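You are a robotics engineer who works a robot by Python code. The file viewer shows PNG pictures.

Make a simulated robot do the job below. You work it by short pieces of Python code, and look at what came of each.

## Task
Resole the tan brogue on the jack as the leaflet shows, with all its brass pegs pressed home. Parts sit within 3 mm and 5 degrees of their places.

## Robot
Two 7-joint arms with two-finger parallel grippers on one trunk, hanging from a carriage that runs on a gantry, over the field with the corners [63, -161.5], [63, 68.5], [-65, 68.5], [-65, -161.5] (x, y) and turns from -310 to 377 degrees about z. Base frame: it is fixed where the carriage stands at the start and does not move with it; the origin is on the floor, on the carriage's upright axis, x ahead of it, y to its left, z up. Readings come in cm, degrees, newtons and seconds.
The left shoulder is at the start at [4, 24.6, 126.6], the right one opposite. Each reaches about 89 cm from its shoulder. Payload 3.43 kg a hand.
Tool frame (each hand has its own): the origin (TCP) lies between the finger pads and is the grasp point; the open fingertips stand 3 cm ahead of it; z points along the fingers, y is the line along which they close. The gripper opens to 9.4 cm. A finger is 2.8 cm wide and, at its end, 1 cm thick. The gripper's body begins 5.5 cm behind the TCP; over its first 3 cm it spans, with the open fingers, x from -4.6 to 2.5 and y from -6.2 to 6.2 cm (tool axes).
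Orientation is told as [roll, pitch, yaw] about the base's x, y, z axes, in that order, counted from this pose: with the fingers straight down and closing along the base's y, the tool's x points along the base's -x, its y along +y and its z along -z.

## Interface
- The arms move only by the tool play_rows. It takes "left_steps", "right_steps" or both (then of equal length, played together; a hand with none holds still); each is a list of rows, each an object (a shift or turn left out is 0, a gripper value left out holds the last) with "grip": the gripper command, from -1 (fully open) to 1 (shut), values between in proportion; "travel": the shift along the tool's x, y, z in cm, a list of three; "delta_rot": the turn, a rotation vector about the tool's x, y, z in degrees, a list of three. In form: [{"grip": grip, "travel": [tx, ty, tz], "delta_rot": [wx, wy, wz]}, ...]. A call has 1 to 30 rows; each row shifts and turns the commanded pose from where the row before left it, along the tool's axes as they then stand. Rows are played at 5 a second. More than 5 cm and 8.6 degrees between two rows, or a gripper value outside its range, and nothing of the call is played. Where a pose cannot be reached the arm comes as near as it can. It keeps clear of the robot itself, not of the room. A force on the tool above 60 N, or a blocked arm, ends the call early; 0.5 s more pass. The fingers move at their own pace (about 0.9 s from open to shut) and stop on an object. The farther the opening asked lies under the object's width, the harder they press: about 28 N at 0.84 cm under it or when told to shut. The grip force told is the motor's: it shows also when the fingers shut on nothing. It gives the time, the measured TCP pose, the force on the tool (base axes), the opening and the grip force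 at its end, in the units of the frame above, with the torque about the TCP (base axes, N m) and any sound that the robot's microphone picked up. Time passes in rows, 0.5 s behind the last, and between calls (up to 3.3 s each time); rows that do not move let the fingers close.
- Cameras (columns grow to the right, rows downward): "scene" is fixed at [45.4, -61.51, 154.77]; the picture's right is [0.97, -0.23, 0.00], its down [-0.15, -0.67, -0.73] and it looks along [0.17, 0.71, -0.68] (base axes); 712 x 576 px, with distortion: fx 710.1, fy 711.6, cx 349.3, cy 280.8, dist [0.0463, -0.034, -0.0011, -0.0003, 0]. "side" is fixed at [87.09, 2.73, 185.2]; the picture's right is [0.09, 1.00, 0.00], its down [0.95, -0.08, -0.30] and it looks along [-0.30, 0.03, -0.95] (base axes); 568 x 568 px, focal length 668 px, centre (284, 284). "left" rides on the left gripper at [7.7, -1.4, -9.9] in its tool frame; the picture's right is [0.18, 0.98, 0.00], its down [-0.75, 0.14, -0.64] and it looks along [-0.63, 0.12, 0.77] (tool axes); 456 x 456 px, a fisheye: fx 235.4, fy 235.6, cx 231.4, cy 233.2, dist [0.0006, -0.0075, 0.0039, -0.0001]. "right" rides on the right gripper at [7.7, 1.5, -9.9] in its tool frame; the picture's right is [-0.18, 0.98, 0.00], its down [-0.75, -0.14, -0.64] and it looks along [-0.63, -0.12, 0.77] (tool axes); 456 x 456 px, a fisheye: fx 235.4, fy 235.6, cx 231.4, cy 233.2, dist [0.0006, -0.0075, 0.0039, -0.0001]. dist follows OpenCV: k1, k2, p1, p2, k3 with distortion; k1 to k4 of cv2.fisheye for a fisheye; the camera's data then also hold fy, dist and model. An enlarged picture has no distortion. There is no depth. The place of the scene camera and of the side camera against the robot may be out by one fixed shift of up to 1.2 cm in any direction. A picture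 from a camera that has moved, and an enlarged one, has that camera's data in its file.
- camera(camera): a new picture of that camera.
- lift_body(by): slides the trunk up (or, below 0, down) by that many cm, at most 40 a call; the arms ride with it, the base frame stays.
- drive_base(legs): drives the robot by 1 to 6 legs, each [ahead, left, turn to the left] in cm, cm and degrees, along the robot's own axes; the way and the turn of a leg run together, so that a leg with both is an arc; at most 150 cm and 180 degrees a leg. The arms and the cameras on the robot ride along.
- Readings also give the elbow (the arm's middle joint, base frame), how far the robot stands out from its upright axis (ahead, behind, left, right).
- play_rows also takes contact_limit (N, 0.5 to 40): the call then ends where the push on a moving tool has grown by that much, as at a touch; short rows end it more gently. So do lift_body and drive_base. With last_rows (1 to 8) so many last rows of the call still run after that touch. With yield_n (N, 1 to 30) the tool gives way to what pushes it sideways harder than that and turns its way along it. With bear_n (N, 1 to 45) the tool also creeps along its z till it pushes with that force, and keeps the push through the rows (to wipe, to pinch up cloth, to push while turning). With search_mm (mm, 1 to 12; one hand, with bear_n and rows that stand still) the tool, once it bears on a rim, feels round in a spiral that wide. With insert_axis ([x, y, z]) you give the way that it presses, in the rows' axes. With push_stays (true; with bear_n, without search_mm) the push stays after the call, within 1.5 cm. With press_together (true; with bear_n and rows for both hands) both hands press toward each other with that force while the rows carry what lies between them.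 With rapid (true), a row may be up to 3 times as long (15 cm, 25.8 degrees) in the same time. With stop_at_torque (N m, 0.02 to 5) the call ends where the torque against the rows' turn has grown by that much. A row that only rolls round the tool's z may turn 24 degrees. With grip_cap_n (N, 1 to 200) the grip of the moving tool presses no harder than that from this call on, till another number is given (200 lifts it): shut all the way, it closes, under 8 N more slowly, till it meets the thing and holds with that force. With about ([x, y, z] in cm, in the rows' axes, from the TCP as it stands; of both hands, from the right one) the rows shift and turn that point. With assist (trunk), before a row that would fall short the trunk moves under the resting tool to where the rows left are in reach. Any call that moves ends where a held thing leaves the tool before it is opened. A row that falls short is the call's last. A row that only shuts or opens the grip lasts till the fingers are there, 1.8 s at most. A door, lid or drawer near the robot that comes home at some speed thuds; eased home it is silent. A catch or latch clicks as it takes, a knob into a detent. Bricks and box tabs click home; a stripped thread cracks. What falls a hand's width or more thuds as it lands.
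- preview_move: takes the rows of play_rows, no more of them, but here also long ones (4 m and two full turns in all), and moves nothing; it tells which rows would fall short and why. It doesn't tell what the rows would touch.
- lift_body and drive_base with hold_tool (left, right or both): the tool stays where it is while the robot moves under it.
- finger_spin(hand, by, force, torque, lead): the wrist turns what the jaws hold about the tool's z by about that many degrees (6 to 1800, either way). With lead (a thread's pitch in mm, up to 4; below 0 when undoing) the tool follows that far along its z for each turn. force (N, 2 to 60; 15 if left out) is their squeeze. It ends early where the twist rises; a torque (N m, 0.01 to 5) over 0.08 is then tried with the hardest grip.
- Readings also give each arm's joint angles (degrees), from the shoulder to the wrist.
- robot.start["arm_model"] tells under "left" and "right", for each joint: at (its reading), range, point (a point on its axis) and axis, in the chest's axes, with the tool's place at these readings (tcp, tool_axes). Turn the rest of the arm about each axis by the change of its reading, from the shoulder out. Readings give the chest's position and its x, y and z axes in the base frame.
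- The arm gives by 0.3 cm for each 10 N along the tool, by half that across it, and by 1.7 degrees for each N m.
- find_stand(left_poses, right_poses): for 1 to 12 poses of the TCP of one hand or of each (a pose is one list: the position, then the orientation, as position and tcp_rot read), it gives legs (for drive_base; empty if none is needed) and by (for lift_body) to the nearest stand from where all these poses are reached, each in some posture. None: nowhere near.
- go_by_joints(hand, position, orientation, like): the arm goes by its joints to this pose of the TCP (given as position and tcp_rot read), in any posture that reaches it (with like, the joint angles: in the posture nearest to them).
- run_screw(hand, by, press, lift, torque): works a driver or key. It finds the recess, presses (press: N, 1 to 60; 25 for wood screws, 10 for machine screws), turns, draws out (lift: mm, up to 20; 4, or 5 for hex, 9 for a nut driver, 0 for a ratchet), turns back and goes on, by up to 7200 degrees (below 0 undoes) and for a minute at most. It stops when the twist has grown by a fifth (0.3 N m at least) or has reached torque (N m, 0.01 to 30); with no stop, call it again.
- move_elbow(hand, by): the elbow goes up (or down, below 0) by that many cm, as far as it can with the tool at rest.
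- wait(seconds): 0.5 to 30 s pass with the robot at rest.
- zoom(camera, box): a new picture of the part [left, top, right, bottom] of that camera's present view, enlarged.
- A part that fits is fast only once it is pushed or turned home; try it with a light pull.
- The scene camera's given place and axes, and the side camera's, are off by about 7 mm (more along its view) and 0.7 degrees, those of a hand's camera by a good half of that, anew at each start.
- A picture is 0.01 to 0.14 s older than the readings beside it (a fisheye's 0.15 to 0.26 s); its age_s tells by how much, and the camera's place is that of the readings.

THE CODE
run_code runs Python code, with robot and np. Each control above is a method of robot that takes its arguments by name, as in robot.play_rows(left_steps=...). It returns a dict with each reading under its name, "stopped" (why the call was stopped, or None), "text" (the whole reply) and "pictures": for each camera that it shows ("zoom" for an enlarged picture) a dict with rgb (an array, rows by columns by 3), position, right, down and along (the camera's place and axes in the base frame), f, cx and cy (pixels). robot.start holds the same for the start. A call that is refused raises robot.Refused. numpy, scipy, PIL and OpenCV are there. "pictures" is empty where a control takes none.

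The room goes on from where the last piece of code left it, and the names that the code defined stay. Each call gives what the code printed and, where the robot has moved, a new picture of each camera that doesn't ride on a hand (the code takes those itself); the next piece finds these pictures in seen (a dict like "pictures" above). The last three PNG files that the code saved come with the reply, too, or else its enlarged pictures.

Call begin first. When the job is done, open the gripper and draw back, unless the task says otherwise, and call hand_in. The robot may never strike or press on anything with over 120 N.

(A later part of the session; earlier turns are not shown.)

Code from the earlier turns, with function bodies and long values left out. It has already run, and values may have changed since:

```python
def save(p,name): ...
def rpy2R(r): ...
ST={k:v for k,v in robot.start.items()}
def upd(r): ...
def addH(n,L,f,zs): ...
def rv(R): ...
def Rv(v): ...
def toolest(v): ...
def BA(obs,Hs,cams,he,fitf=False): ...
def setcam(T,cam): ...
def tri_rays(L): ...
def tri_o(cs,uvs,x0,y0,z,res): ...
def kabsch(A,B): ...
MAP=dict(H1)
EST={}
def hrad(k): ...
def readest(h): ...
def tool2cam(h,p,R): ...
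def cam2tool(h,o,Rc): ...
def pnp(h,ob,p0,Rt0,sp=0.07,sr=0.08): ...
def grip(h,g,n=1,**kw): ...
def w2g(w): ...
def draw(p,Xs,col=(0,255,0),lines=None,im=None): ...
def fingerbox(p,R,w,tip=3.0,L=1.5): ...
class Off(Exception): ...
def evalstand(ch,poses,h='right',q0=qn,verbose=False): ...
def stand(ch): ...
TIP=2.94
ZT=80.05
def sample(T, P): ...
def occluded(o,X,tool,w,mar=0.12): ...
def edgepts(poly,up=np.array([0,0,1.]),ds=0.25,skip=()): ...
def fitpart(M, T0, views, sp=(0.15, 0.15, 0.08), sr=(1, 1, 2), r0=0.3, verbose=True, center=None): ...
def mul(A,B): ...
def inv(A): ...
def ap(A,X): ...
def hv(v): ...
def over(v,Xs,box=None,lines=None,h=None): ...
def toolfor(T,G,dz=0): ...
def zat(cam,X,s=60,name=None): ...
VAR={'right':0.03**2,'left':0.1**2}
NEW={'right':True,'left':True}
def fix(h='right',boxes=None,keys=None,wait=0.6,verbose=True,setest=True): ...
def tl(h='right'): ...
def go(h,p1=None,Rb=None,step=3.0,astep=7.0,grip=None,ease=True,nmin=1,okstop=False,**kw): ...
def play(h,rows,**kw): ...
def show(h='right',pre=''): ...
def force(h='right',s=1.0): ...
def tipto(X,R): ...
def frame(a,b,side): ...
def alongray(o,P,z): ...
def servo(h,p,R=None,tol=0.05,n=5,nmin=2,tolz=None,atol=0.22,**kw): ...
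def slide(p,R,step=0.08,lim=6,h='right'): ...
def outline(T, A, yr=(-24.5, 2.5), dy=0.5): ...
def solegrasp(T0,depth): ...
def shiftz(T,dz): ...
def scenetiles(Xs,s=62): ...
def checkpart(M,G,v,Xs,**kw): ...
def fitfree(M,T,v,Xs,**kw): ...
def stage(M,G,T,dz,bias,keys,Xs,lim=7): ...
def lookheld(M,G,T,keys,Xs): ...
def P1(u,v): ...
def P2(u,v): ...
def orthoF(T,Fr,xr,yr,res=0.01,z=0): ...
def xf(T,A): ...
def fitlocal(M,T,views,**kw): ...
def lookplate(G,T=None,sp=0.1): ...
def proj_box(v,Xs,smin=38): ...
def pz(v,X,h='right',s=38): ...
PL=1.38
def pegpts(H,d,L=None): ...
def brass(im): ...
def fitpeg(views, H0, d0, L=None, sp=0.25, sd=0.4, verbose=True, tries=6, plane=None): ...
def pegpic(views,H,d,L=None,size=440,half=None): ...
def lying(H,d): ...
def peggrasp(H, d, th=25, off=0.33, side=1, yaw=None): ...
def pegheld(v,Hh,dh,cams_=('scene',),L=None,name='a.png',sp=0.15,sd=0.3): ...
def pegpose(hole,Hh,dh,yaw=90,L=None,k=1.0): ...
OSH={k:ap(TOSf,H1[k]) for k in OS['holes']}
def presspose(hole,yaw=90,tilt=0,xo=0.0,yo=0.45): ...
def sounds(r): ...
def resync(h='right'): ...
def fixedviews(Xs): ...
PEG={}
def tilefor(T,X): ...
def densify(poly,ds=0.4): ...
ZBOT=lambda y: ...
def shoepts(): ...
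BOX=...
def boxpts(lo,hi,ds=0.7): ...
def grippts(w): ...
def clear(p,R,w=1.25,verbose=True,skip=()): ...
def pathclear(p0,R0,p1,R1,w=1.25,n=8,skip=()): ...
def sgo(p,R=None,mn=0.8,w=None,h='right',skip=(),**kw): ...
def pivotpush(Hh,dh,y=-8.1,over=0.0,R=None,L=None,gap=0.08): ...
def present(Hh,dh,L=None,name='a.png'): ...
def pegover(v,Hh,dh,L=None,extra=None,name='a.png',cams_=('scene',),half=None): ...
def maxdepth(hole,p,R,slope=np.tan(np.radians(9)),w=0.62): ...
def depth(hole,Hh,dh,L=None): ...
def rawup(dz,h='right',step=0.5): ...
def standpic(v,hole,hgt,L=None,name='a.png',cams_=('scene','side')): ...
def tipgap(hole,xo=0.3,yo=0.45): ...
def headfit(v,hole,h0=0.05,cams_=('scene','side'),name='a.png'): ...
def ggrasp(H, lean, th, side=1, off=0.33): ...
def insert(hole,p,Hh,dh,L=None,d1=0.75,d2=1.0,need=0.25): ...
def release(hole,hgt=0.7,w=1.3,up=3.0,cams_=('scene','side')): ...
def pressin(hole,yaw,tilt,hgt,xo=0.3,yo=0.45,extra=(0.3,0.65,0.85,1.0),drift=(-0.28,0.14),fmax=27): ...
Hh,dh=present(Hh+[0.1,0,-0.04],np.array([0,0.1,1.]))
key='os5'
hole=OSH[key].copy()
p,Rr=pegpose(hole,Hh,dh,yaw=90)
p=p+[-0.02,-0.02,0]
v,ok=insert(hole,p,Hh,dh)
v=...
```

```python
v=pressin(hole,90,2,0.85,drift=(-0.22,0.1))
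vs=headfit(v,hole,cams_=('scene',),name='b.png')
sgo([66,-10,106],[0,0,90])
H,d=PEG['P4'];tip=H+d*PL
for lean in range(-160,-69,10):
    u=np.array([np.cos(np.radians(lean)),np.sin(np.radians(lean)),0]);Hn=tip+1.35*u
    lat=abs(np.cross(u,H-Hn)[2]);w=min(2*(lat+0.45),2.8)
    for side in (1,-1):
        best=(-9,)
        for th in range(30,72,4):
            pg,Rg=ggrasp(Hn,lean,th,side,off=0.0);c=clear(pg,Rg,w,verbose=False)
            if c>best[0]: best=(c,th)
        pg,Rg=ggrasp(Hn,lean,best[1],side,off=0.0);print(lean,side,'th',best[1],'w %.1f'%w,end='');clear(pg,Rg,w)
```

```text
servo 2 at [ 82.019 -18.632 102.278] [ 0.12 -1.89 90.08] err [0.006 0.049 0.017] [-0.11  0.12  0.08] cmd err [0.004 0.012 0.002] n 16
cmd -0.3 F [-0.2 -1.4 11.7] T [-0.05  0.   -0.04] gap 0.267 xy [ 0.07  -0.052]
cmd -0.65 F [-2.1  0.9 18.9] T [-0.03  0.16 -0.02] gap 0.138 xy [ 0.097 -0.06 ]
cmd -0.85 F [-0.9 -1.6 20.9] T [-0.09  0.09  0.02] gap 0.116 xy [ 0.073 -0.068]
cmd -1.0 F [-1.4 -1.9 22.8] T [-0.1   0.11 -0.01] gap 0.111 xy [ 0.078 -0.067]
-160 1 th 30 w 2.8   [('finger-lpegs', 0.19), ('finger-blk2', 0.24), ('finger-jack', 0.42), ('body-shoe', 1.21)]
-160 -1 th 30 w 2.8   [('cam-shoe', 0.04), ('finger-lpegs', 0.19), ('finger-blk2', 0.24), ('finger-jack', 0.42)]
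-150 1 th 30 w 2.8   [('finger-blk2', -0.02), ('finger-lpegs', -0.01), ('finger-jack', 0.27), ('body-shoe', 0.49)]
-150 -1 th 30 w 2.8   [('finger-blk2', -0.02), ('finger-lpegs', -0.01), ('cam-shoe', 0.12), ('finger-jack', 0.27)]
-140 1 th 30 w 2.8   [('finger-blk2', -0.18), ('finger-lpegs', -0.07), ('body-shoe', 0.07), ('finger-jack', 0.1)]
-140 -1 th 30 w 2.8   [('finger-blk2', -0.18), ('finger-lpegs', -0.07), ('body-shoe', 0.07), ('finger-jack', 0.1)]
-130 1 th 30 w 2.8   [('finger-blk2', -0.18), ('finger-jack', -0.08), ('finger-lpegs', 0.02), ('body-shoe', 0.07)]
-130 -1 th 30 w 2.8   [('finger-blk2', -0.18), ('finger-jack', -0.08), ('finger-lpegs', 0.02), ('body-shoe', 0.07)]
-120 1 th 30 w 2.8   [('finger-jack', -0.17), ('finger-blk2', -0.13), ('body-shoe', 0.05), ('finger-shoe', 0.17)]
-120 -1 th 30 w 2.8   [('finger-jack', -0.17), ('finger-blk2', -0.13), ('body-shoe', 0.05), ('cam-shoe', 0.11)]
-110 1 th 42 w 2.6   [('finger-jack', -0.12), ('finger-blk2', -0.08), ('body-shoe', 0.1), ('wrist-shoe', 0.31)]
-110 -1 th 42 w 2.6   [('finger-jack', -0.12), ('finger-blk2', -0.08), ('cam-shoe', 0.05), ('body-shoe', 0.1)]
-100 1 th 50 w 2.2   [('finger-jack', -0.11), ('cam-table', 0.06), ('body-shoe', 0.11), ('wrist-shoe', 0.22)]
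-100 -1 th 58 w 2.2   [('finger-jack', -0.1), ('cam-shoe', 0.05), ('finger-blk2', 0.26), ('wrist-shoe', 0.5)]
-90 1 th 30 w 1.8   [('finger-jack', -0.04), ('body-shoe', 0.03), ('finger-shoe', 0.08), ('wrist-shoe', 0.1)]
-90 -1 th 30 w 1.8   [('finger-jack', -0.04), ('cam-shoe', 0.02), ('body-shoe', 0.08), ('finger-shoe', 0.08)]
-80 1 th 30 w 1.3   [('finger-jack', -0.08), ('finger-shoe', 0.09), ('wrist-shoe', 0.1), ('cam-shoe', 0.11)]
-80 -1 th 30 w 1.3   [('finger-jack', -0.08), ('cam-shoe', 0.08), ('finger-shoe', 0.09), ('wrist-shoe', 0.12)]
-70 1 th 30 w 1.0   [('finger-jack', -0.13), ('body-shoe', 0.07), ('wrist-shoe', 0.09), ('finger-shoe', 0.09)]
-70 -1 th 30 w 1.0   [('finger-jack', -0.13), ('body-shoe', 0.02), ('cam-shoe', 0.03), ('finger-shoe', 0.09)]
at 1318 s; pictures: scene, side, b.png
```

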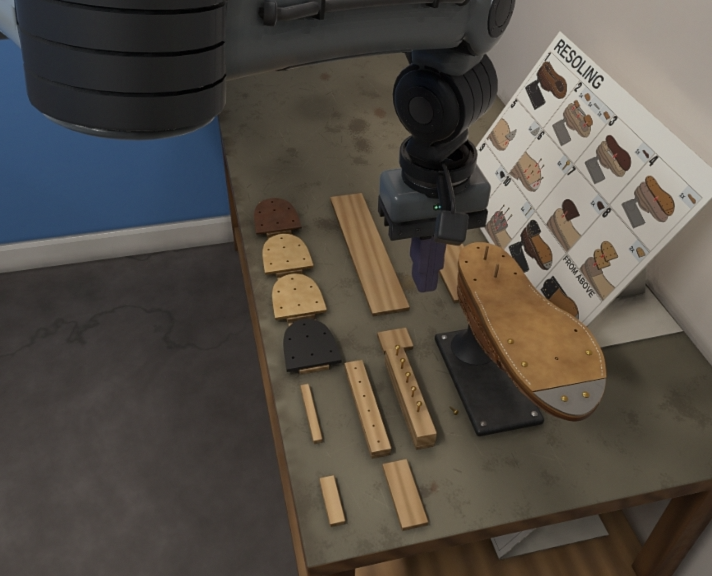

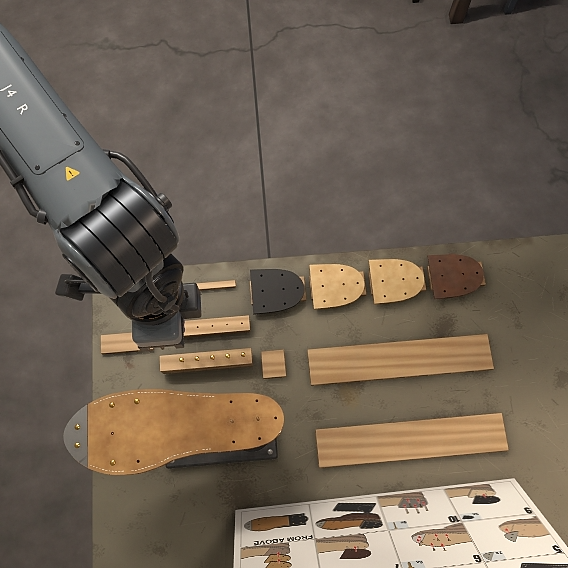

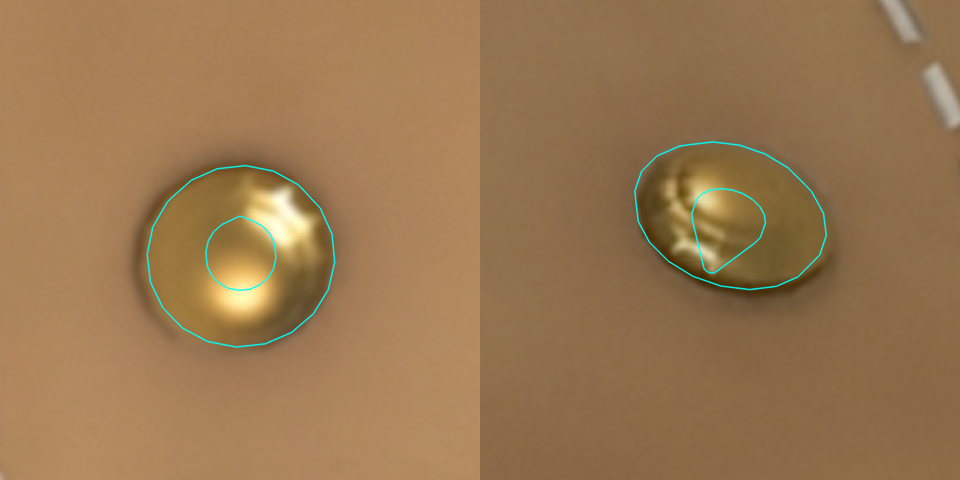

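```python
def ridge(x,y,h,th,lean=180):
    R=rpy2R([0,-th,lean+180]);return np.array([x,y,ZT+h])-R@[1.4,0,TIP],R
for th in (38,42,45):
    for x in (72.15,71.5,70.8):
        print(th,x,end='');clear(*ridge(x,-9.75,0.08,th),0.0)
P_,R_=ridge(72.15,-9.75,0.08,43)
for dz,dx in ((1,0),(2,0),(3,-0.5),(6,-2.5),(10,-6)): print(dz,dx,end='');clear(P_+[dx,0,dz],R_,0.0)
for ch in (ST['chest position'],[20,20,136],[18,16,136],[16,12,132]):
    evalstand(ch,[(P_,R_)],q0=[60,60,-107,100,-23,-33,110],verbose=True)
# jack base edge: side view of its height from the scene camera
z=zat('scene',[73,-13,80.5],45);z['rgb']=(255*(z['rgb']/255.)**0.6).astype(np.uint8)
X=np.array([[73.25,-15.2,80.05],[73.25,-9,80.05],[73.25,-9,81.0],[73.25,-15.2,81.0],[77,-15.2,81.0],[77,-15.2,80.05]])
save(draw(z,X,lines=[(0,1),(2,3),(3,0),(3,4),(0,5)]),'a.png')
```

```text
38 72.15   [('finger-jack', -0.0), ('body-shoe', 1.24), ('finger-shoe', 1.55), ('finger-lpegs', 1.74)]
38 71.5   [('finger-jack', 0.43), ('finger-lpegs', 1.23), ('finger-blk2', 1.62), ('body-shoe', 1.87)]
38 70.8   [('finger-lpegs', 0.7), ('finger-jack', 0.82), ('finger-blk2', 1.08), ('body-lpegs', 2.23)]
42 72.15   [('finger-jack', 0.09), ('finger-lpegs', 1.29), ('body-lpegs', 1.48), ('finger-blk2', 1.8)]
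42 71.5   [('finger-jack', 0.54), ('finger-lpegs', 0.82), ('finger-blk2', 1.31), ('body-lpegs', 1.7)]
42 70.8   [('finger-lpegs', 0.35), ('finger-blk2', 0.8), ('finger-jack', 0.99), ('body-lpegs', 2.14)]
45 72.15   [('finger-jack', 0.16), ('finger-lpegs', 0.95), ('body-lpegs', 1.22), ('cam-table', 1.45)]
45 71.5   [('finger-lpegs', 0.52), ('finger-jack', 0.63), ('finger-blk2', 1.07), ('cam-table', 1.45)]
45 70.8   [('finger-lpegs', 0.14), ('finger-blk2', 0.59), ('finger-jack', 1.12), ('cam-table', 1.45)]
1 0   [('finger-jack', 0.85), ('finger-shoe', 1.23), ('finger-lpegs', 1.84), ('body-shoe', 2.12)]
2 0   [('finger-shoe', 0.54), ('finger-jack', 1.58), ('body-shoe', 2.12), ('finger-lpegs', 2.53)]
3 -0.5   [('finger-shoe', 0.27), ('body-shoe', 2.61), ('finger-jack', 2.66), ('finger-lpegs', 2.84)]
6 -2.5   [('finger-shoe', 1.37), ('finger-lpegs', 3.47), ('finger-blk2', 4.19), ('body-shoe', 4.6)]
10 -6   [('finger-shoe', 4.82), ('finger-lpegs', 5.93), ('finger-blk2', 7.63), ('body-shoe', 8.46)]
   [71.169 -9.75  83.235] [ -0. -43.  -0.] [  47.   68. -103.   97.    8.  -29.   91.] 0.0 17
   [71.169 -9.75  83.235] [ -0. -43.  -0.] [  50.   54. -102.   95.    4.  -40.   94.] 0.0 31
   [71.169 -9.75  83.235] [ -0. -43.  -0.] [  51.   48. -102.   92.    0.  -43.   97.] 0.0 37
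   [71.169 -9.75  83.235] [ -0. -43.  -0.] [  56.   46. -100.   95.  -10.  -48.  104.] 0.0 39
at 1318 s; pictures: a.png
```

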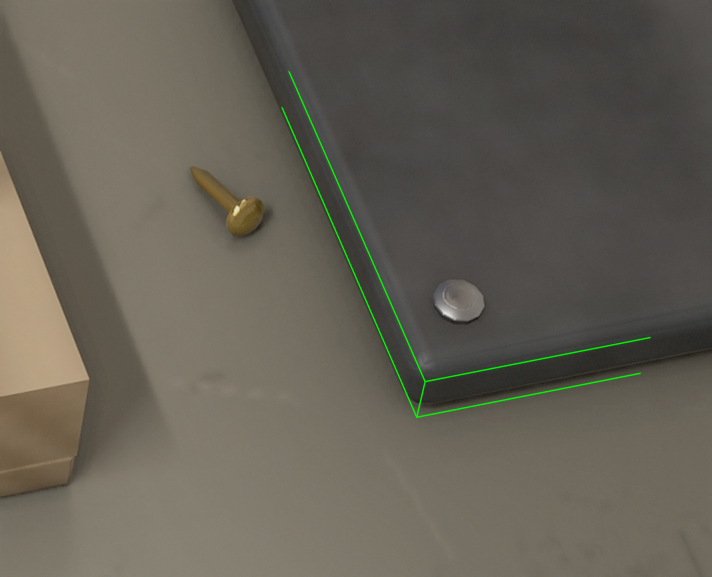

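```python
sgo([62,-6,100],[0,0,40])
stand([21,22,136]);VAR['right']=0.1**2;NEW['right']=True
P_,R_=ridge(72.15,-7.6,0.08,43)
sgo(P_+[-7,0,11],R_);v=fix()
sgo(P_+[-2.7,0,5],R_,step=1);v=fix()
sgo(P_+[-0.7,0,1.8],R_,step=0.4,mn=0.6,contact_limit=3);v=fix()
v=servo('right',P_+[0,0,0.9],R_,tol=0.06,nmin=2,n=4,tolz=0.1,atol=0.5)
r,F=slide(P_-[0,0,0.2],EST['right'][1],step=0.05,lim=2.5)
v=fix(setest=False,wait=0);print('ridge',ap(tl(),[1.4,0,TIP])-[0,0,ZT]);show()
zat('scene',[72,-10,80.5],50,'a.png')
```

```text
chest [21.15, 21.68, 135.59] [21.31, 22.13, 1.4]
fix [64.391 -7.452 94.205] [  0.187 -43.051  -0.007] n 6 e 0.57 sd 0.018 vs read [ 0.028 -0.067 -0.025] vs est [ 0.222  0.148 -0.03 ] [ 0.14 -0.05  0.12]
fix [68.365 -7.573 88.272] [  0.191 -43.094  -0.002] n 5 e 0.43 sd 0.012 vs read [ 0.07   0.001 -0.062] vs est [-0.104  0.027  0.037] [ 0.14 -0.09  0.13]
fix [70.498 -7.595 84.974] [ -0.51  -42.922   0.48 ] n 4 e 0.26 sd 0.014 vs read [ 0.046 -0.082  0.024] vs est [ 0.029  0.005 -0.061] [-0.37  0.08  0.13]
servo 3 at [71.183 -7.601 84.076] [ -0.6  -42.94   0.53] err [ 0.014 -0.001 -0.059] [-0.44  0.06  0.12] cmd err [ 0.002 -0.002 -0.013] n 3
STOPPED stopped in row 13 (right hand): the force on the tool changed by as much as was asked; the comm
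slide: z left 0.51 F [ 0.9 -0.2  1.3] T [-0.03 -0.02 -0.01]
fix [71.236 -7.617 83.573] [ -0.583 -42.935   0.513] n 3 e 0.59 sd 0.015 vs read [-0.004 -0.03   0.029] vs est [ 0.067 -0.017  0.029] [ 0.01  0.01 -0.  ]
ridge [72.214 -7.639  0.417]
 r [71.18, -7.59, 83.58] [-0.6, -42.9, 0.5] F [0.9, -0.2, 1.3] T [-0.03, -0.02, -0.01] w 0.02 gf 20.3
at 1344 s; pictures: scene, side, a.png
```

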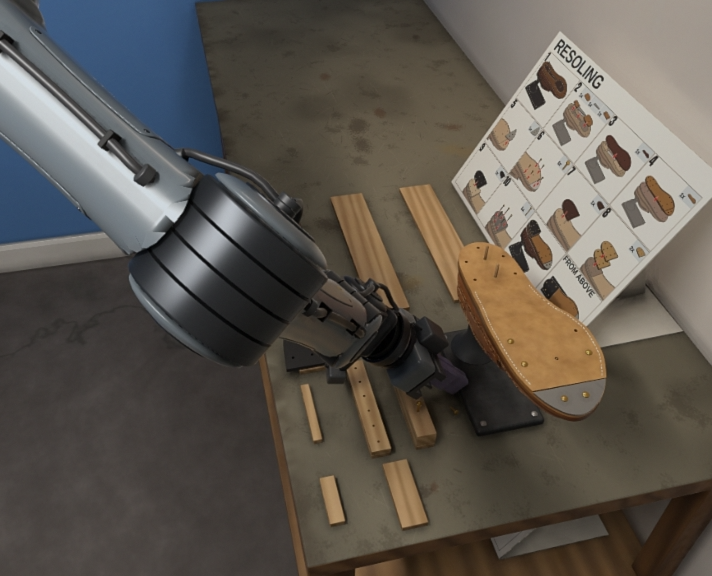

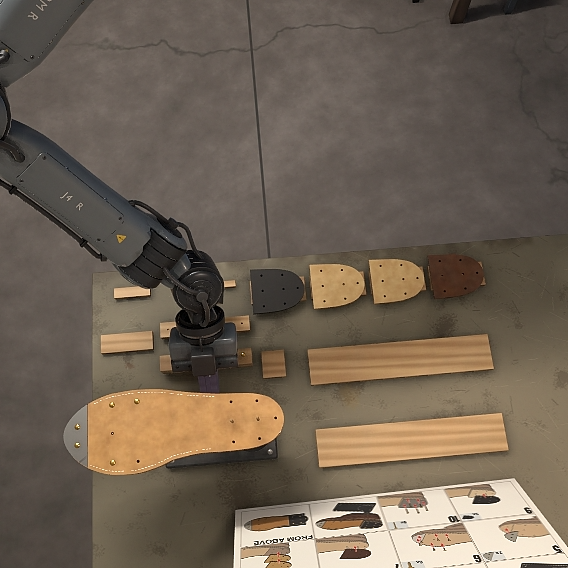

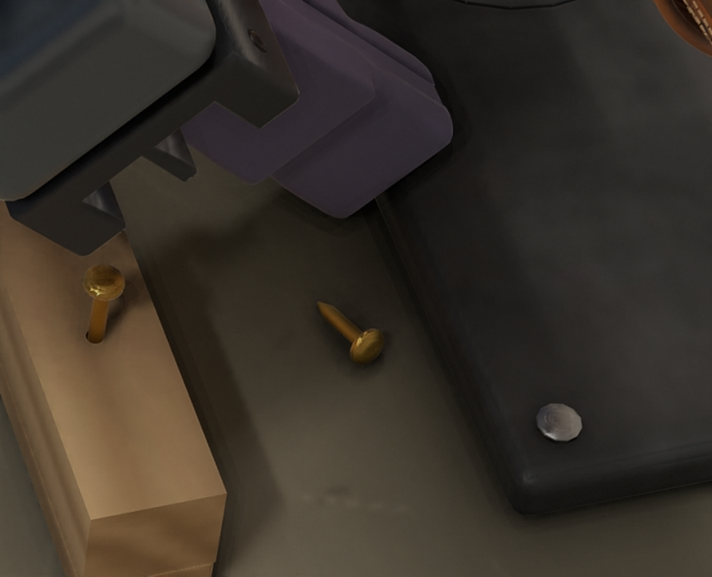

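```python
BOX['jack']=([73.2,-15.2,80],[82.2,1.8,81.35])
P1_,R_=ridge(72.33,-11.2,0.58,43)
go('right',EST['right'][0]+[0,0,0.7],step=0.2)
v=servo('right',P1_+[0,0,0.55],R_,tol=0.05,nmin=2,n=5,tolz=0.1,atol=0.5)
r,F=slide(P1_-[0,0,0.03],EST['right'][1],step=0.05,lim=2.5)
v=fix(setest=False,wait=0);print('ridge',ap(tl(),[1.4,0,TIP])-[0,0,ZT])
zat('scene',[72,-10,80.5],50,'b.png')
for x,h,th in ((72.1,0.48,43),(71.6,0.42,43)):
    P_,R_=ridge(x,-11.2,h,th);r=go('right',P_,step=0.06,ease=False,contact_limit=4,okstop=True);print(force())
    if r['stopped']: break
v=fix(setest=False,wait=0);print('ridge',ap(tl(),[1.4,0,TIP])-[0,0,ZT])
z=zat('scene',[72,-10,80.5],50);z['rgb']=(255*(z['rgb']/255.)**0.7).astype(np.uint8);save(z,'a.png')
```

```text
servo 2 at [ 71.376 -11.177  84.379] [ -0.57 -42.97   0.48] err [0.027 0.023 0.094] [-0.41  0.03  0.09] cmd err [0.009 0.008 0.034] n 2
slide: z left 0.00 F [-0.5 -0.3  0.5] T [ 0.05 -0.01  0.  ]
fix [ 71.27  -11.168  83.783] [ -0.607 -42.91    0.51 ] n 2 e 0.21 sd 0.018 vs read [ 0.096 -0.023  0.036] vs est [-0.078  0.032  0.078] [-0.03  0.06  0.  ]
ridge [ 72.247 -11.191   0.627]
(array([ 0.7, -0.4,  0.3]), array([-0.01,  0.02, -0.01]))
(array([ 0.5, -0.3, -0.5]), array([ 0.  ,  0.03, -0.01]))
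fix [ 70.596 -11.203  83.626] [ -0.532 -42.919   0.475] n 4 e 0.62 sd 0.014 vs read [ 0.066 -0.009  0.001] vs est [-0.023 -0.003  0.051] [0.02 0.05 0.02]
ridge [ 71.573 -11.222   0.469]
at 1359 s; pictures: scene, side, b.png, a.png
```

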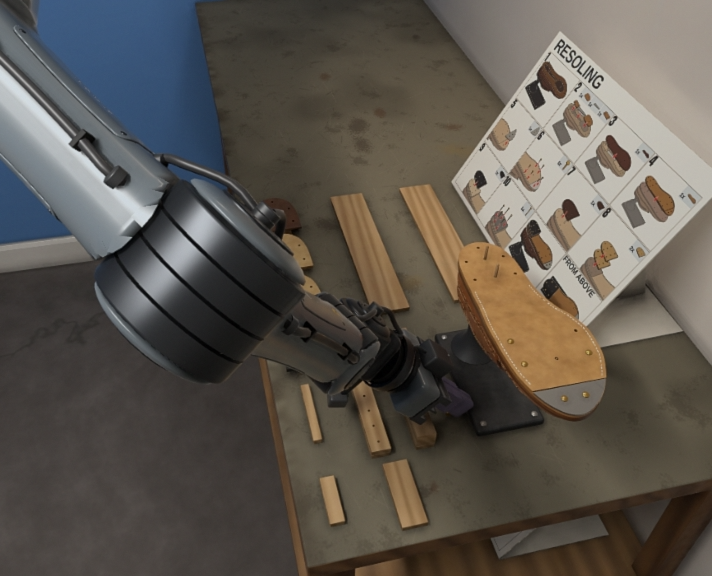

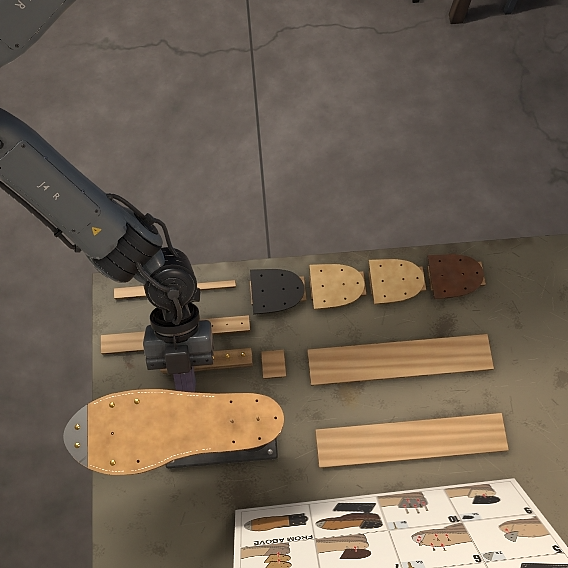

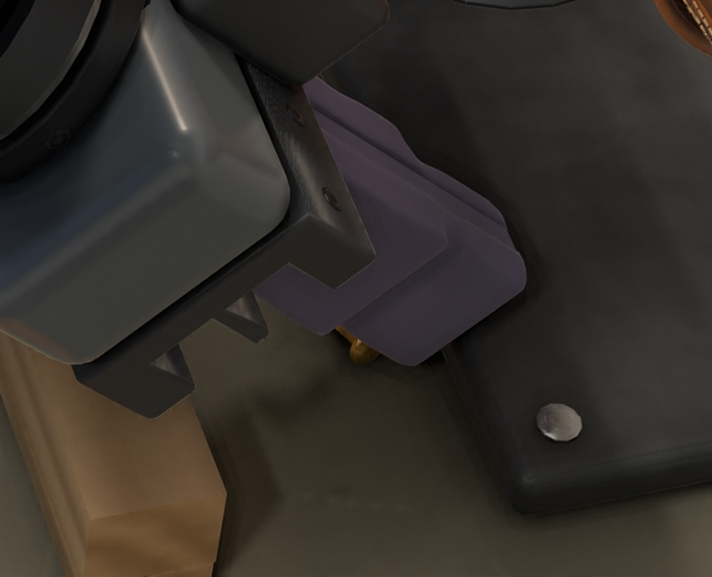

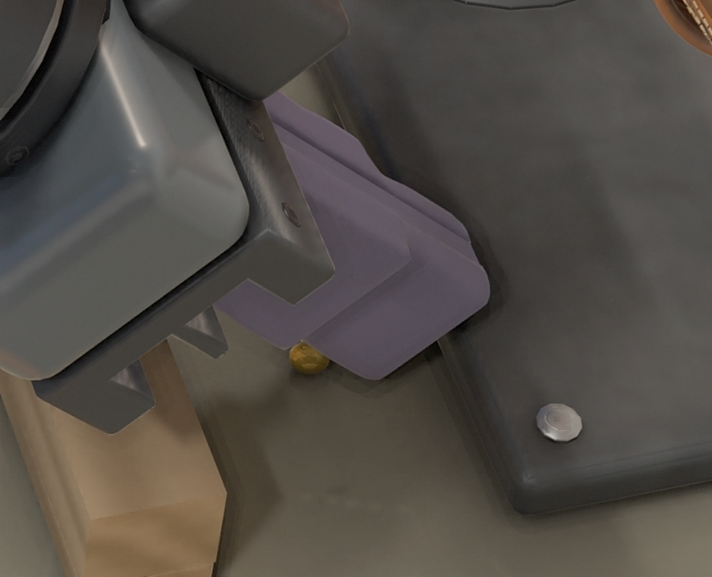

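```python
def goridge(x,y,h,th,step=0.06,lim=4):
    P_,R_=ridge(x,y,h,th);return go('right',P_,R_,step=step,astep=1.0,ease=False,contact_limit=lim,okstop=True)
for a in ((71.5,-11.2,0.47,39),(71.0,-11.1,0.44,35),(70.35,-11.0,0.44,33)):
    print(a,end='');clear(*ridge(*a),0.0)
for a in ((71.5,-11.2,0.47,39),(71.0,-11.1,0.44,35),(70.35,-11.0,0.44,33)):
    r=goridge(*a);print(force())
    if r['stopped']: break
v=fix(setest=False,wait=0);print('ridge',ap(tl(),[1.4,0,TIP])-[0,0,ZT])
go('right',EST['right'][0]+[0.15,0,0.6],step=0.15);sgo(EST['right'][0]+[-0.3,1,2],step=0.5,mn=0.5);sgo(EST['right'][0]+[-3,8,5],step=1.5);v=fix()
H0=np.array([70.0,-11,80.4]);d0=np.array([0.7,0.68,-0.2])
vs=[zat('scene',H0,50),pz(v,H0)]
H,d=fitpeg(vs[:1],H0,d0,plane=lying,sp=0.4);save(pegpic(vs,H,d,half=2.2,size=550),'a.png')
```

```text
(71.5, -11.2, 0.47, 39)   [('finger-jack', 0.43), ('finger-lpegs', 1.37), ('finger-blk2', 1.78), ('finger-shoe', 1.88)]
(71.0, -11.1, 0.44, 35)   [('finger-jack', 0.58), ('finger-lpegs', 1.35), ('finger-blk2', 1.62), ('body-shoe', 1.67)]
(70.35, -11.0, 0.44, 33)   [('finger-jack', 0.83), ('finger-lpegs', 0.99), ('finger-blk2', 1.21), ('body-shoe', 1.96)]
(array([ 0.2, -0.9,  0.4]), array([-0.04, -0.03, -0.01]))
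(array([0. , 0.1, 0.5]), array([-0.01,  0.02,  0.03]))
(array([0.1, 0.1, 0.1]), array([-0.01,  0.02,  0.01]))
fix [ 69.894 -10.963  83.785] [  0.105 -32.792  -0.337] n 6 e 0.59 sd 0.013 vs read [ 0.138 -0.026  0.021] vs est [-0.028  0.037  0.067] [ 0.09  0.21 -0.28]
ridge [ 70.31  -10.96    0.505]
fix [66.855 -2.075 91.44 ] [  0.05  -32.763  -0.298] n 6 e 0.19 sd 0.02 vs read [ 0.016 -0.03  -0.005] vs est [ 0.083 -0.075  0.121] [ 0.04  0.24 -0.27]
peg H [ 69.658 -10.588  80.397] d [ 0.769  0.61  -0.195] tip [70.719 -9.747 80.128] score 0.45 moved [-0.342  0.412 -0.003]
at 1375 s; pictures: scene, side, a.png
```

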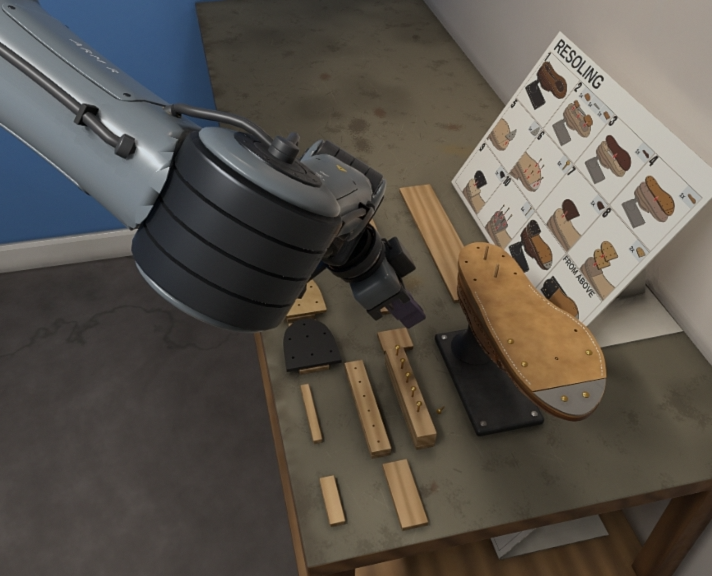

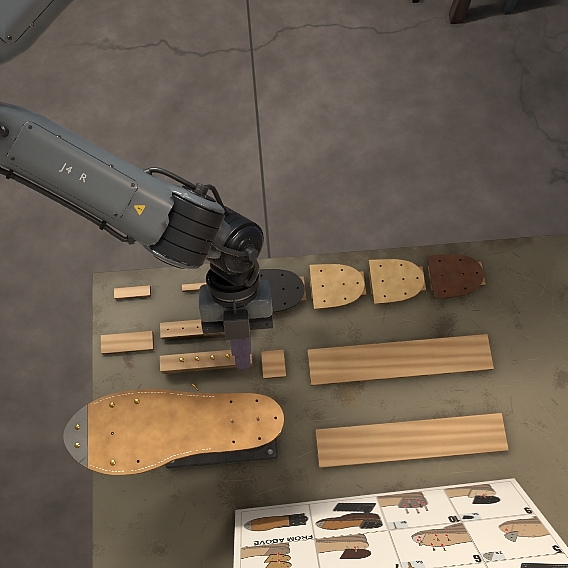

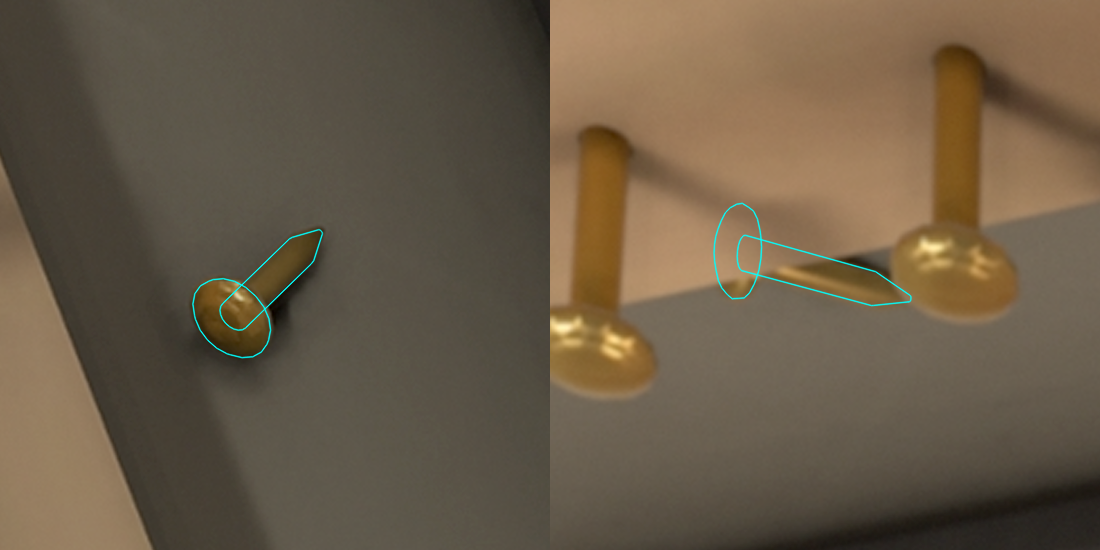

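```python
vs=[zat('scene',H,50),zat('side',H,45)];H,d=fitpeg(vs,H,d,plane=lying);PEG['P4']=(H,d);tip=H+d*PL
save(pegpic(vs,H,d),'a.png')
for lean in (180,-175,-170):
    u=np.array([np.cos(np.radians(lean)),np.sin(np.radians(lean)),0]);Hn=tip+1.2*u
    for th in (18,21,24):
        pg,Rg=ggrasp(Hn,lean,th,1,off=0.2);print(lean,th,round(np.cross(u,H-Hn)[2],2),round((H-Hn)@u,2),end='');clear(pg,Rg,2.5)
```

```text
peg H [ 69.652 -10.594  80.4  ] d [ 0.771  0.606 -0.196] tip [70.716 -9.758 80.129] score 0.45 moved [-0.006 -0.006  0.003]
180 18 0.84 -0.14   [('body-shoe', 0.57), ('finger-blk2', 0.9), ('finger-lpegs', 1.17), ('finger-jack', 1.22)]
180 21 0.84 -0.14   [('finger-blk2', 0.75), ('finger-lpegs', 0.93), ('body-shoe', 1.04), ('finger-jack', 1.27)]
180 24 0.84 -0.14   [('finger-blk2', 0.59), ('finger-lpegs', 0.68), ('finger-jack', 1.33), ('body-shoe', 1.56)]
-175 18 0.74 -0.07   [('body-shoe', 0.43), ('finger-blk2', 0.66), ('finger-lpegs', 0.93), ('finger-jack', 1.03)]
-175 21 0.74 -0.07   [('finger-blk2', 0.53), ('finger-lpegs', 0.7), ('body-shoe', 0.92), ('finger-jack', 1.08)]
-175 24 0.74 -0.07   [('finger-blk2', 0.4), ('finger-lpegs', 0.47), ('finger-jack', 1.13), ('body-shoe', 1.42)]
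-170 18 0.64 -0.01   [('body-shoe', 0.34), ('finger-blk2', 0.44), ('finger-lpegs', 0.73), ('finger-jack', 0.84)]
-170 21 0.64 -0.01   [('finger-blk2', 0.31), ('finger-lpegs', 0.49), ('body-shoe', 0.78), ('finger-jack', 0.89)]
-170 24 0.64 -0.01   [('finger-blk2', 0.18), ('finger-lpegs', 0.26), ('finger-jack', 0.95), ('body-shoe', 1.28)]
at 1375 s; pictures: a.png
```

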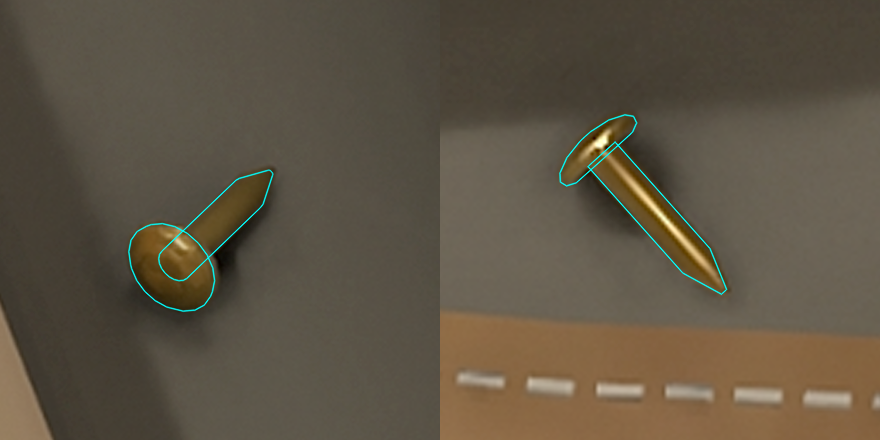

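```python
u=np.array([-1.,0,0]);Hn=tip+1.15*u
pg,Rg=ggrasp(Hn,180,22,1,off=0.2);clear(pg,Rg,2.6)
grip('right',w2g(2.6))
sgo(pg+[-1.5,0,6],Rg,step=1.5);v=fix()
sgo(pg+[0,0,1.6],Rg,step=0.5,contact_limit=4)
v=servo('right',pg+[0,0,1.0],Rg,tol=0.06,nmin=2,n=4,tolz=0.1,atol=0.4)
r,F=slide(pg+[0,0,-0.35],EST['right'][1],step=0.06,lim=2.5)
v=fix(setest=False,wait=0);print('corner',ap(tl(),[1.4,0,TIP]))
if abs(ap(tl(),[1.4,0,TIP])[2]-ZT)<0.12:
    play('right',[{'grip':float(w2g(w))} for w in (2.25,2.25,1.9,1.9,1.55,1.55,1.15,1.15,1.15)]);show()
v=fix(setest=False)
vs=[zat('side',Hn,45),zat('scene',Hn,50)]
H2,d2=fitpeg(vs[:1],Hn*[1,1,0]+[0,-0.1,80.4],[0.97,0.1,-0.2],plane=lying,sp=0.3);save(pegpic(vs,H2,d2,half=2.0,size=600),'a.png')
print('in tool',ap(inv(tl()),H2),tl()[0].T@d2)
```

```text
[('finger-blk2', 0.74), ('finger-lpegs', 0.89), ('body-shoe', 1.16), ('finger-jack', 1.24)]
fix [67.938 -9.837 89.198] [  0.299 -22.228   0.006] n 6 e 0.56 sd 0.014 vs read [-0.015 -0.068  0.049] vs est [-0.125 -0.079 -0.103] [ 0.28 -0.23  0.12]
servo 3 at [69.597 -9.815 84.273] [ -0.18 -22.13   0.24] err [ 0.034 -0.057 -0.028] [-0.17 -0.13  0.17] cmd err [ 0.005 -0.017 -0.003] n 6
STOPPED stopped in row 21 (right hand): the force on the tool changed by as much as was asked; the comm
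slide: z left 0.30 F [-0.2  0.2 -0.4] T [-0.01  0.04 -0.02]
fix [69.551 -9.769 83.303] [ -0.178 -22.129   0.236] n 6 e 0.61 sd 0.013 vs read [ 0.045 -0.056  0.041] vs est [-0.012 -0.007  0.051] [ 0.  0. -0.]
corner [69.362 -9.779 80.052]
 r [69.51, -9.81, 83.24] [-0.2, -22.1, 0.2] F [-0.7, -0.6, 0.5] T [0.04, -0.02, 0.0] w 1.13 gf 0.4
fix [69.547 -9.791 83.311] [ -0.166 -22.124   0.193] n 6 e 0.64 sd 0.013 vs read [ 0.043 -0.043  0.035] vs est [-0.017 -0.029  0.059] [ 0.02  0.01 -0.04]
peg H [ 70.21  -10.074  80.394] d [ 0.962 -0.185 -0.203] tip [ 71.537 -10.33   80.114] score 0.27 moved [ 0.645 -0.216 -0.006]
in tool [ 0.484 -0.277  2.952] [-0.814 -0.187  0.551]
at 1396 s; pictures: scene, side, a.png
```

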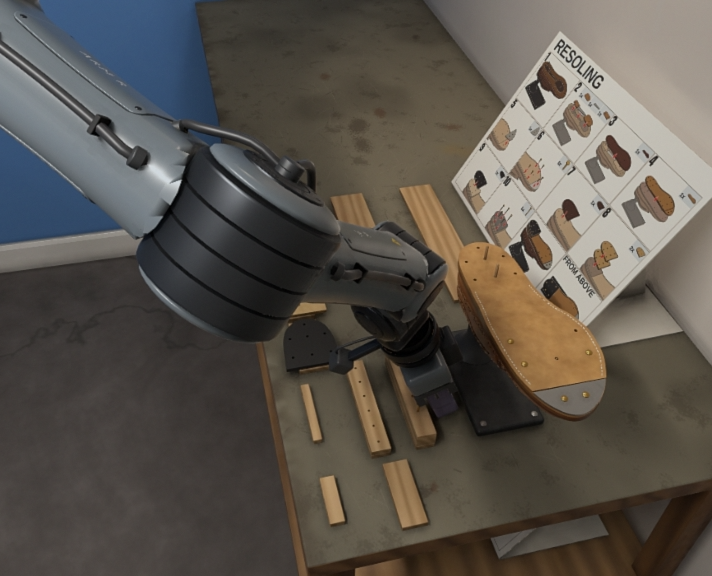

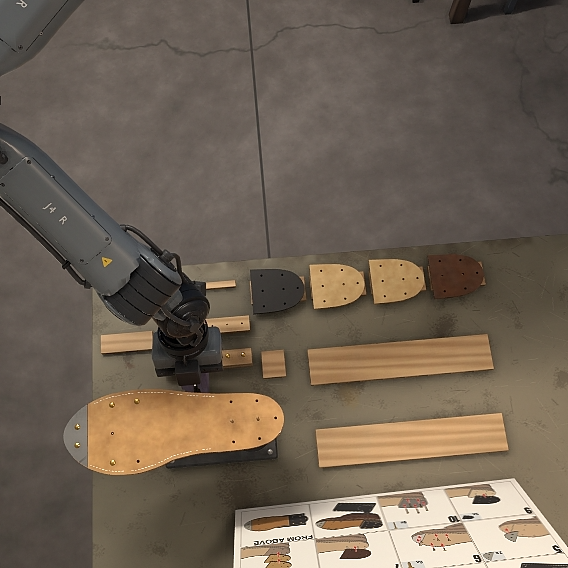

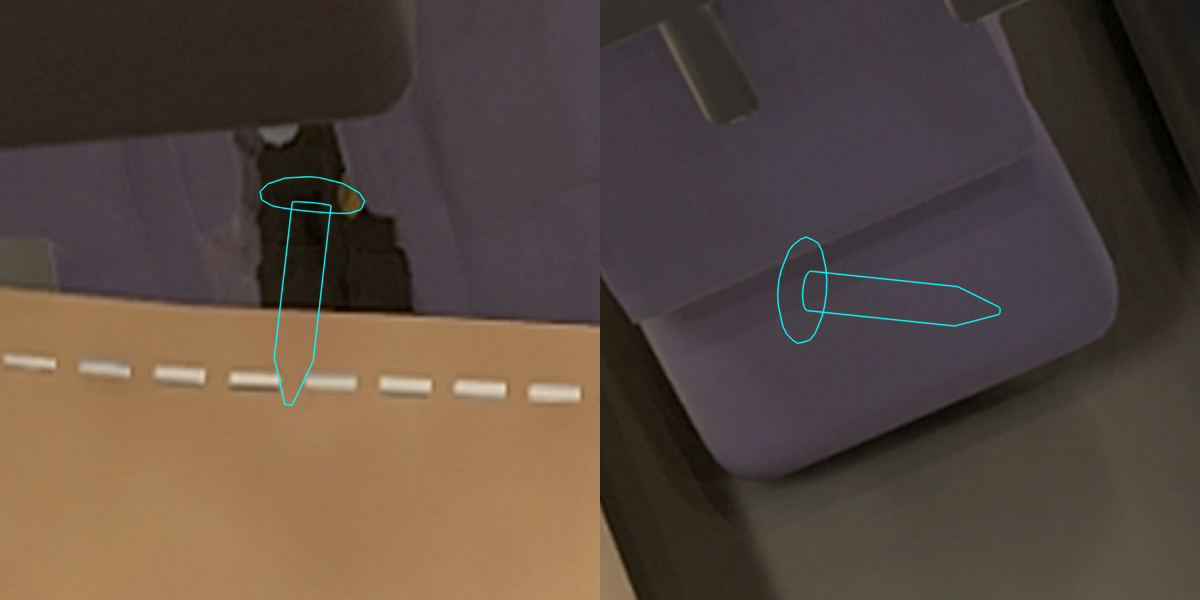

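```python
grip('right',w2g(1.7),n=2)
go('right',EST['right'][0]+[0,0,1.2],step=0.3);sgo(EST['right'][0]+[-0.8,4,3],step=1,mn=0.5);v=fix()
vs=[zat('side',Hn,45),zat('scene',Hn,50)]
H2,d2=fitpeg(vs,Hn*[1,1,0]+[0,-0.1,80.4],[0.97,0.1,-0.2],plane=lying,sp=0.5,sd=0.8,tries=10);save(pegpic(vs,H2,d2,half=2.5,size=600),'a.png')
```

```text
fix [68.777 -5.624 87.449] [ -0.2   -22.108   0.209] n 6 e 0.33 sd 0.015 vs read [0.008 0.006 0.001] vs est [ 0.013  0.138 -0.003] [-0.02  0.02 -0.04]
peg H [70.043 -9.666 80.405] d [ 0.524  0.827 -0.202] tip [70.766 -8.524 80.127] score 0.43 moved [0.477 0.192 0.005]
at 1401 s; pictures: scene, side, a.png
```

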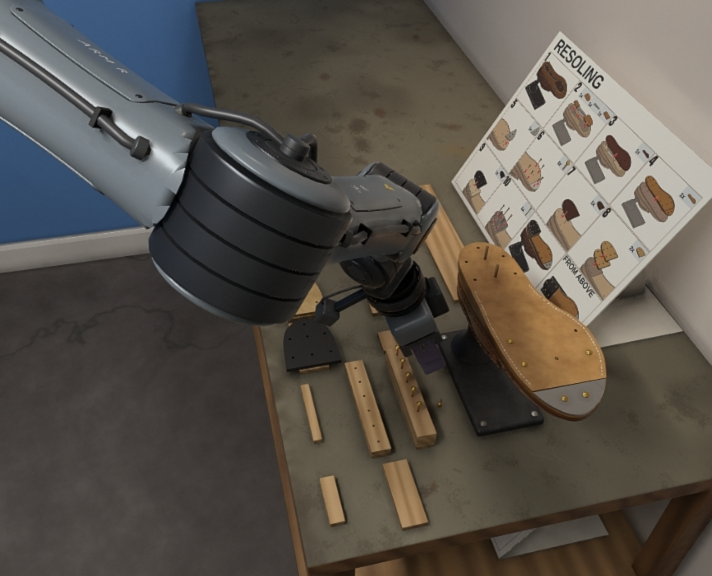

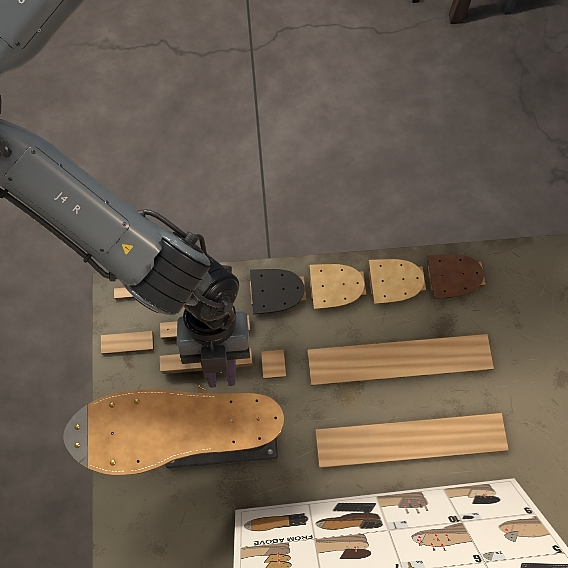

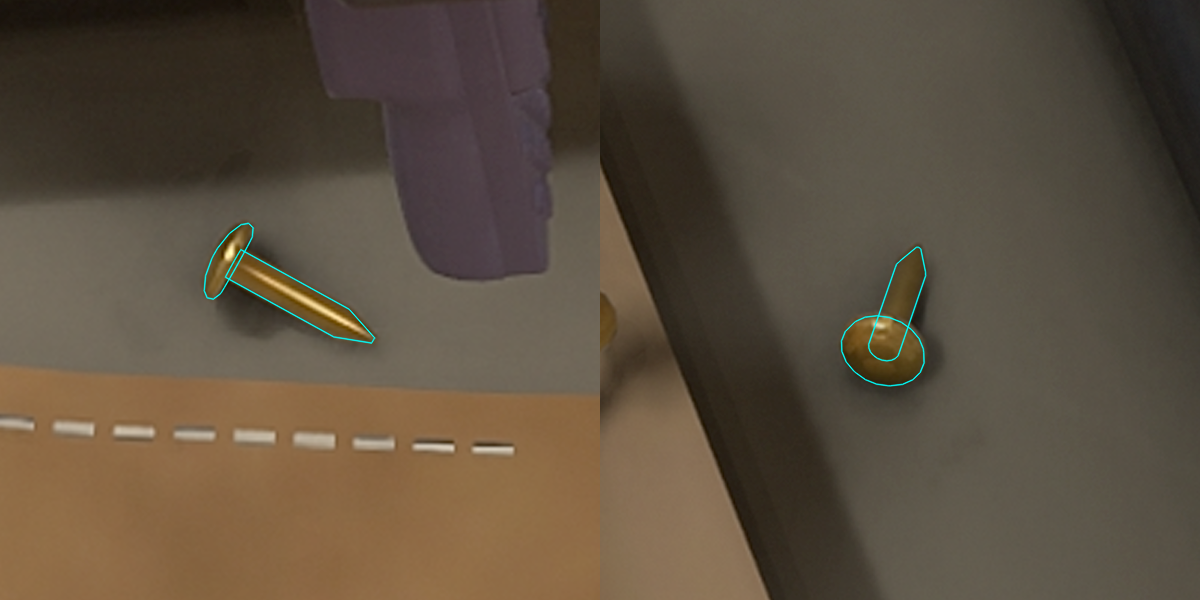

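```python
H,d=H2,d2;PEG['P4']=(H,d)
grip('right',1,grip_cap_n=200);grip('right',1,n=2)
ln=160;u=np.array([np.cos(np.radians(ln)),np.sin(np.radians(ln)),0]);A=H-0.56*u;B=A+1.28*np.array([np.cos(np.radians(125)),np.sin(np.radians(125)),0])
PA,RA=ridge(A[0],A[1],0.46,28,ln);PB,RB=ridge(B[0],B[1],0.46,28,ln)
clear(PA+[0,0,1],RA,0);clear(PA,RA,0);clear(PB,RB,0)
if min(clear(PA+[0,0,1],RA,0,verbose=False),clear(PB,RB,0,verbose=False))>0.4:
    sgo(PA+[-0.7,0.5,2.2],RA,step=0.7,mn=0.5,contact_limit=4);v=fix()
    v=servo('right',PA+[0,0,0.6],RA,tol=0.06,nmin=2,n=4,tolz=0.08,atol=0.5)
    r,F=slide(PA,EST['right'][1],step=0.06,lim=3)
    r=go('right',PB,step=0.06,ease=False,contact_limit=4,okstop=True)
    v=fix(setest=False,wait=0);print('ridge',ap(tl(),[1.4,0,TIP])-[0,0,ZT],B)
    go('right',EST['right'][0]-0.15*u+[0,0,0.7],step=0.15);sgo(EST['right'][0]+[-0.8,4.5,3],step=1,mn=0.4);v=fix()
    H0=np.array([69.5,-8.9,80.4]);vs=[zat('side',H0,45),zat('scene',H0,50)]
    H2,d2=fitpeg(vs,H0,[0.93,0.3,-0.2],plane=lying,sp=0.5,sd=0.8,tries=10);save(pegpic(vs,H2,d2,half=2.5,size=600),'a.png')
```

```text
[('body-shoe', 0.99), ('finger-jack', 1.27), ('finger-shoe', 1.34), ('finger-blk2', 1.73)]
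   [('finger-jack', 0.4), ('body-shoe', 0.99), ('finger-blk2', 1.29), ('finger-lpegs', 1.29)]
   [('finger-blk2', 0.62), ('finger-lpegs', 0.62), ('finger-jack', 0.84), ('body-shoe', 1.8)]
fix [69.731 -9.297 86.087] [ -0.253 -27.627 -19.963] n 4 e 0.33 sd 0.018 vs read [ 0.005 -0.126 -0.032] vs est [-0.002  0.011  0.124] [-0.08  0.43 -0.08]
servo 2 at [70.409 -9.824 84.352] [ -0.27 -27.64 -19.97] err [-0.025 -0.016 -0.011] [-0.1   0.42 -0.09] cmd err [-0.008 -0.007 -0.004] n 4
slide: z left 0.00 F [ 0.1 -0.8 -0.6] T [ 0.   -0.02 -0.05]
fix [69.741 -8.974 83.881] [ -0.236 -27.667 -20.031] n 4 e 0.42 sd 0.017 vs read [-0.021 -0.088  0.014] vs est [ 0.041 -0.214  0.118] [ 0.02 -0.04 -0.05]
ridge [69.855 -9.028  0.577] [69.835 -8.809 80.405]
fix [69.063 -4.455 87.377] [ -0.311 -27.638 -19.966] n 6 e 0.35 sd 0.019 vs read [ 0.04  -0.027  0.01 ] vs est [ 0.023 -0.144 -0.086] [-0.04  0.01 -0.02]
peg H [69.615 -9.365 80.403] d [ 0.695  0.69  -0.202] tip [70.574 -8.413 80.124] score 0.44 moved [ 0.115 -0.465  0.003]
at 1422 s; pictures: scene, side, a.png
```

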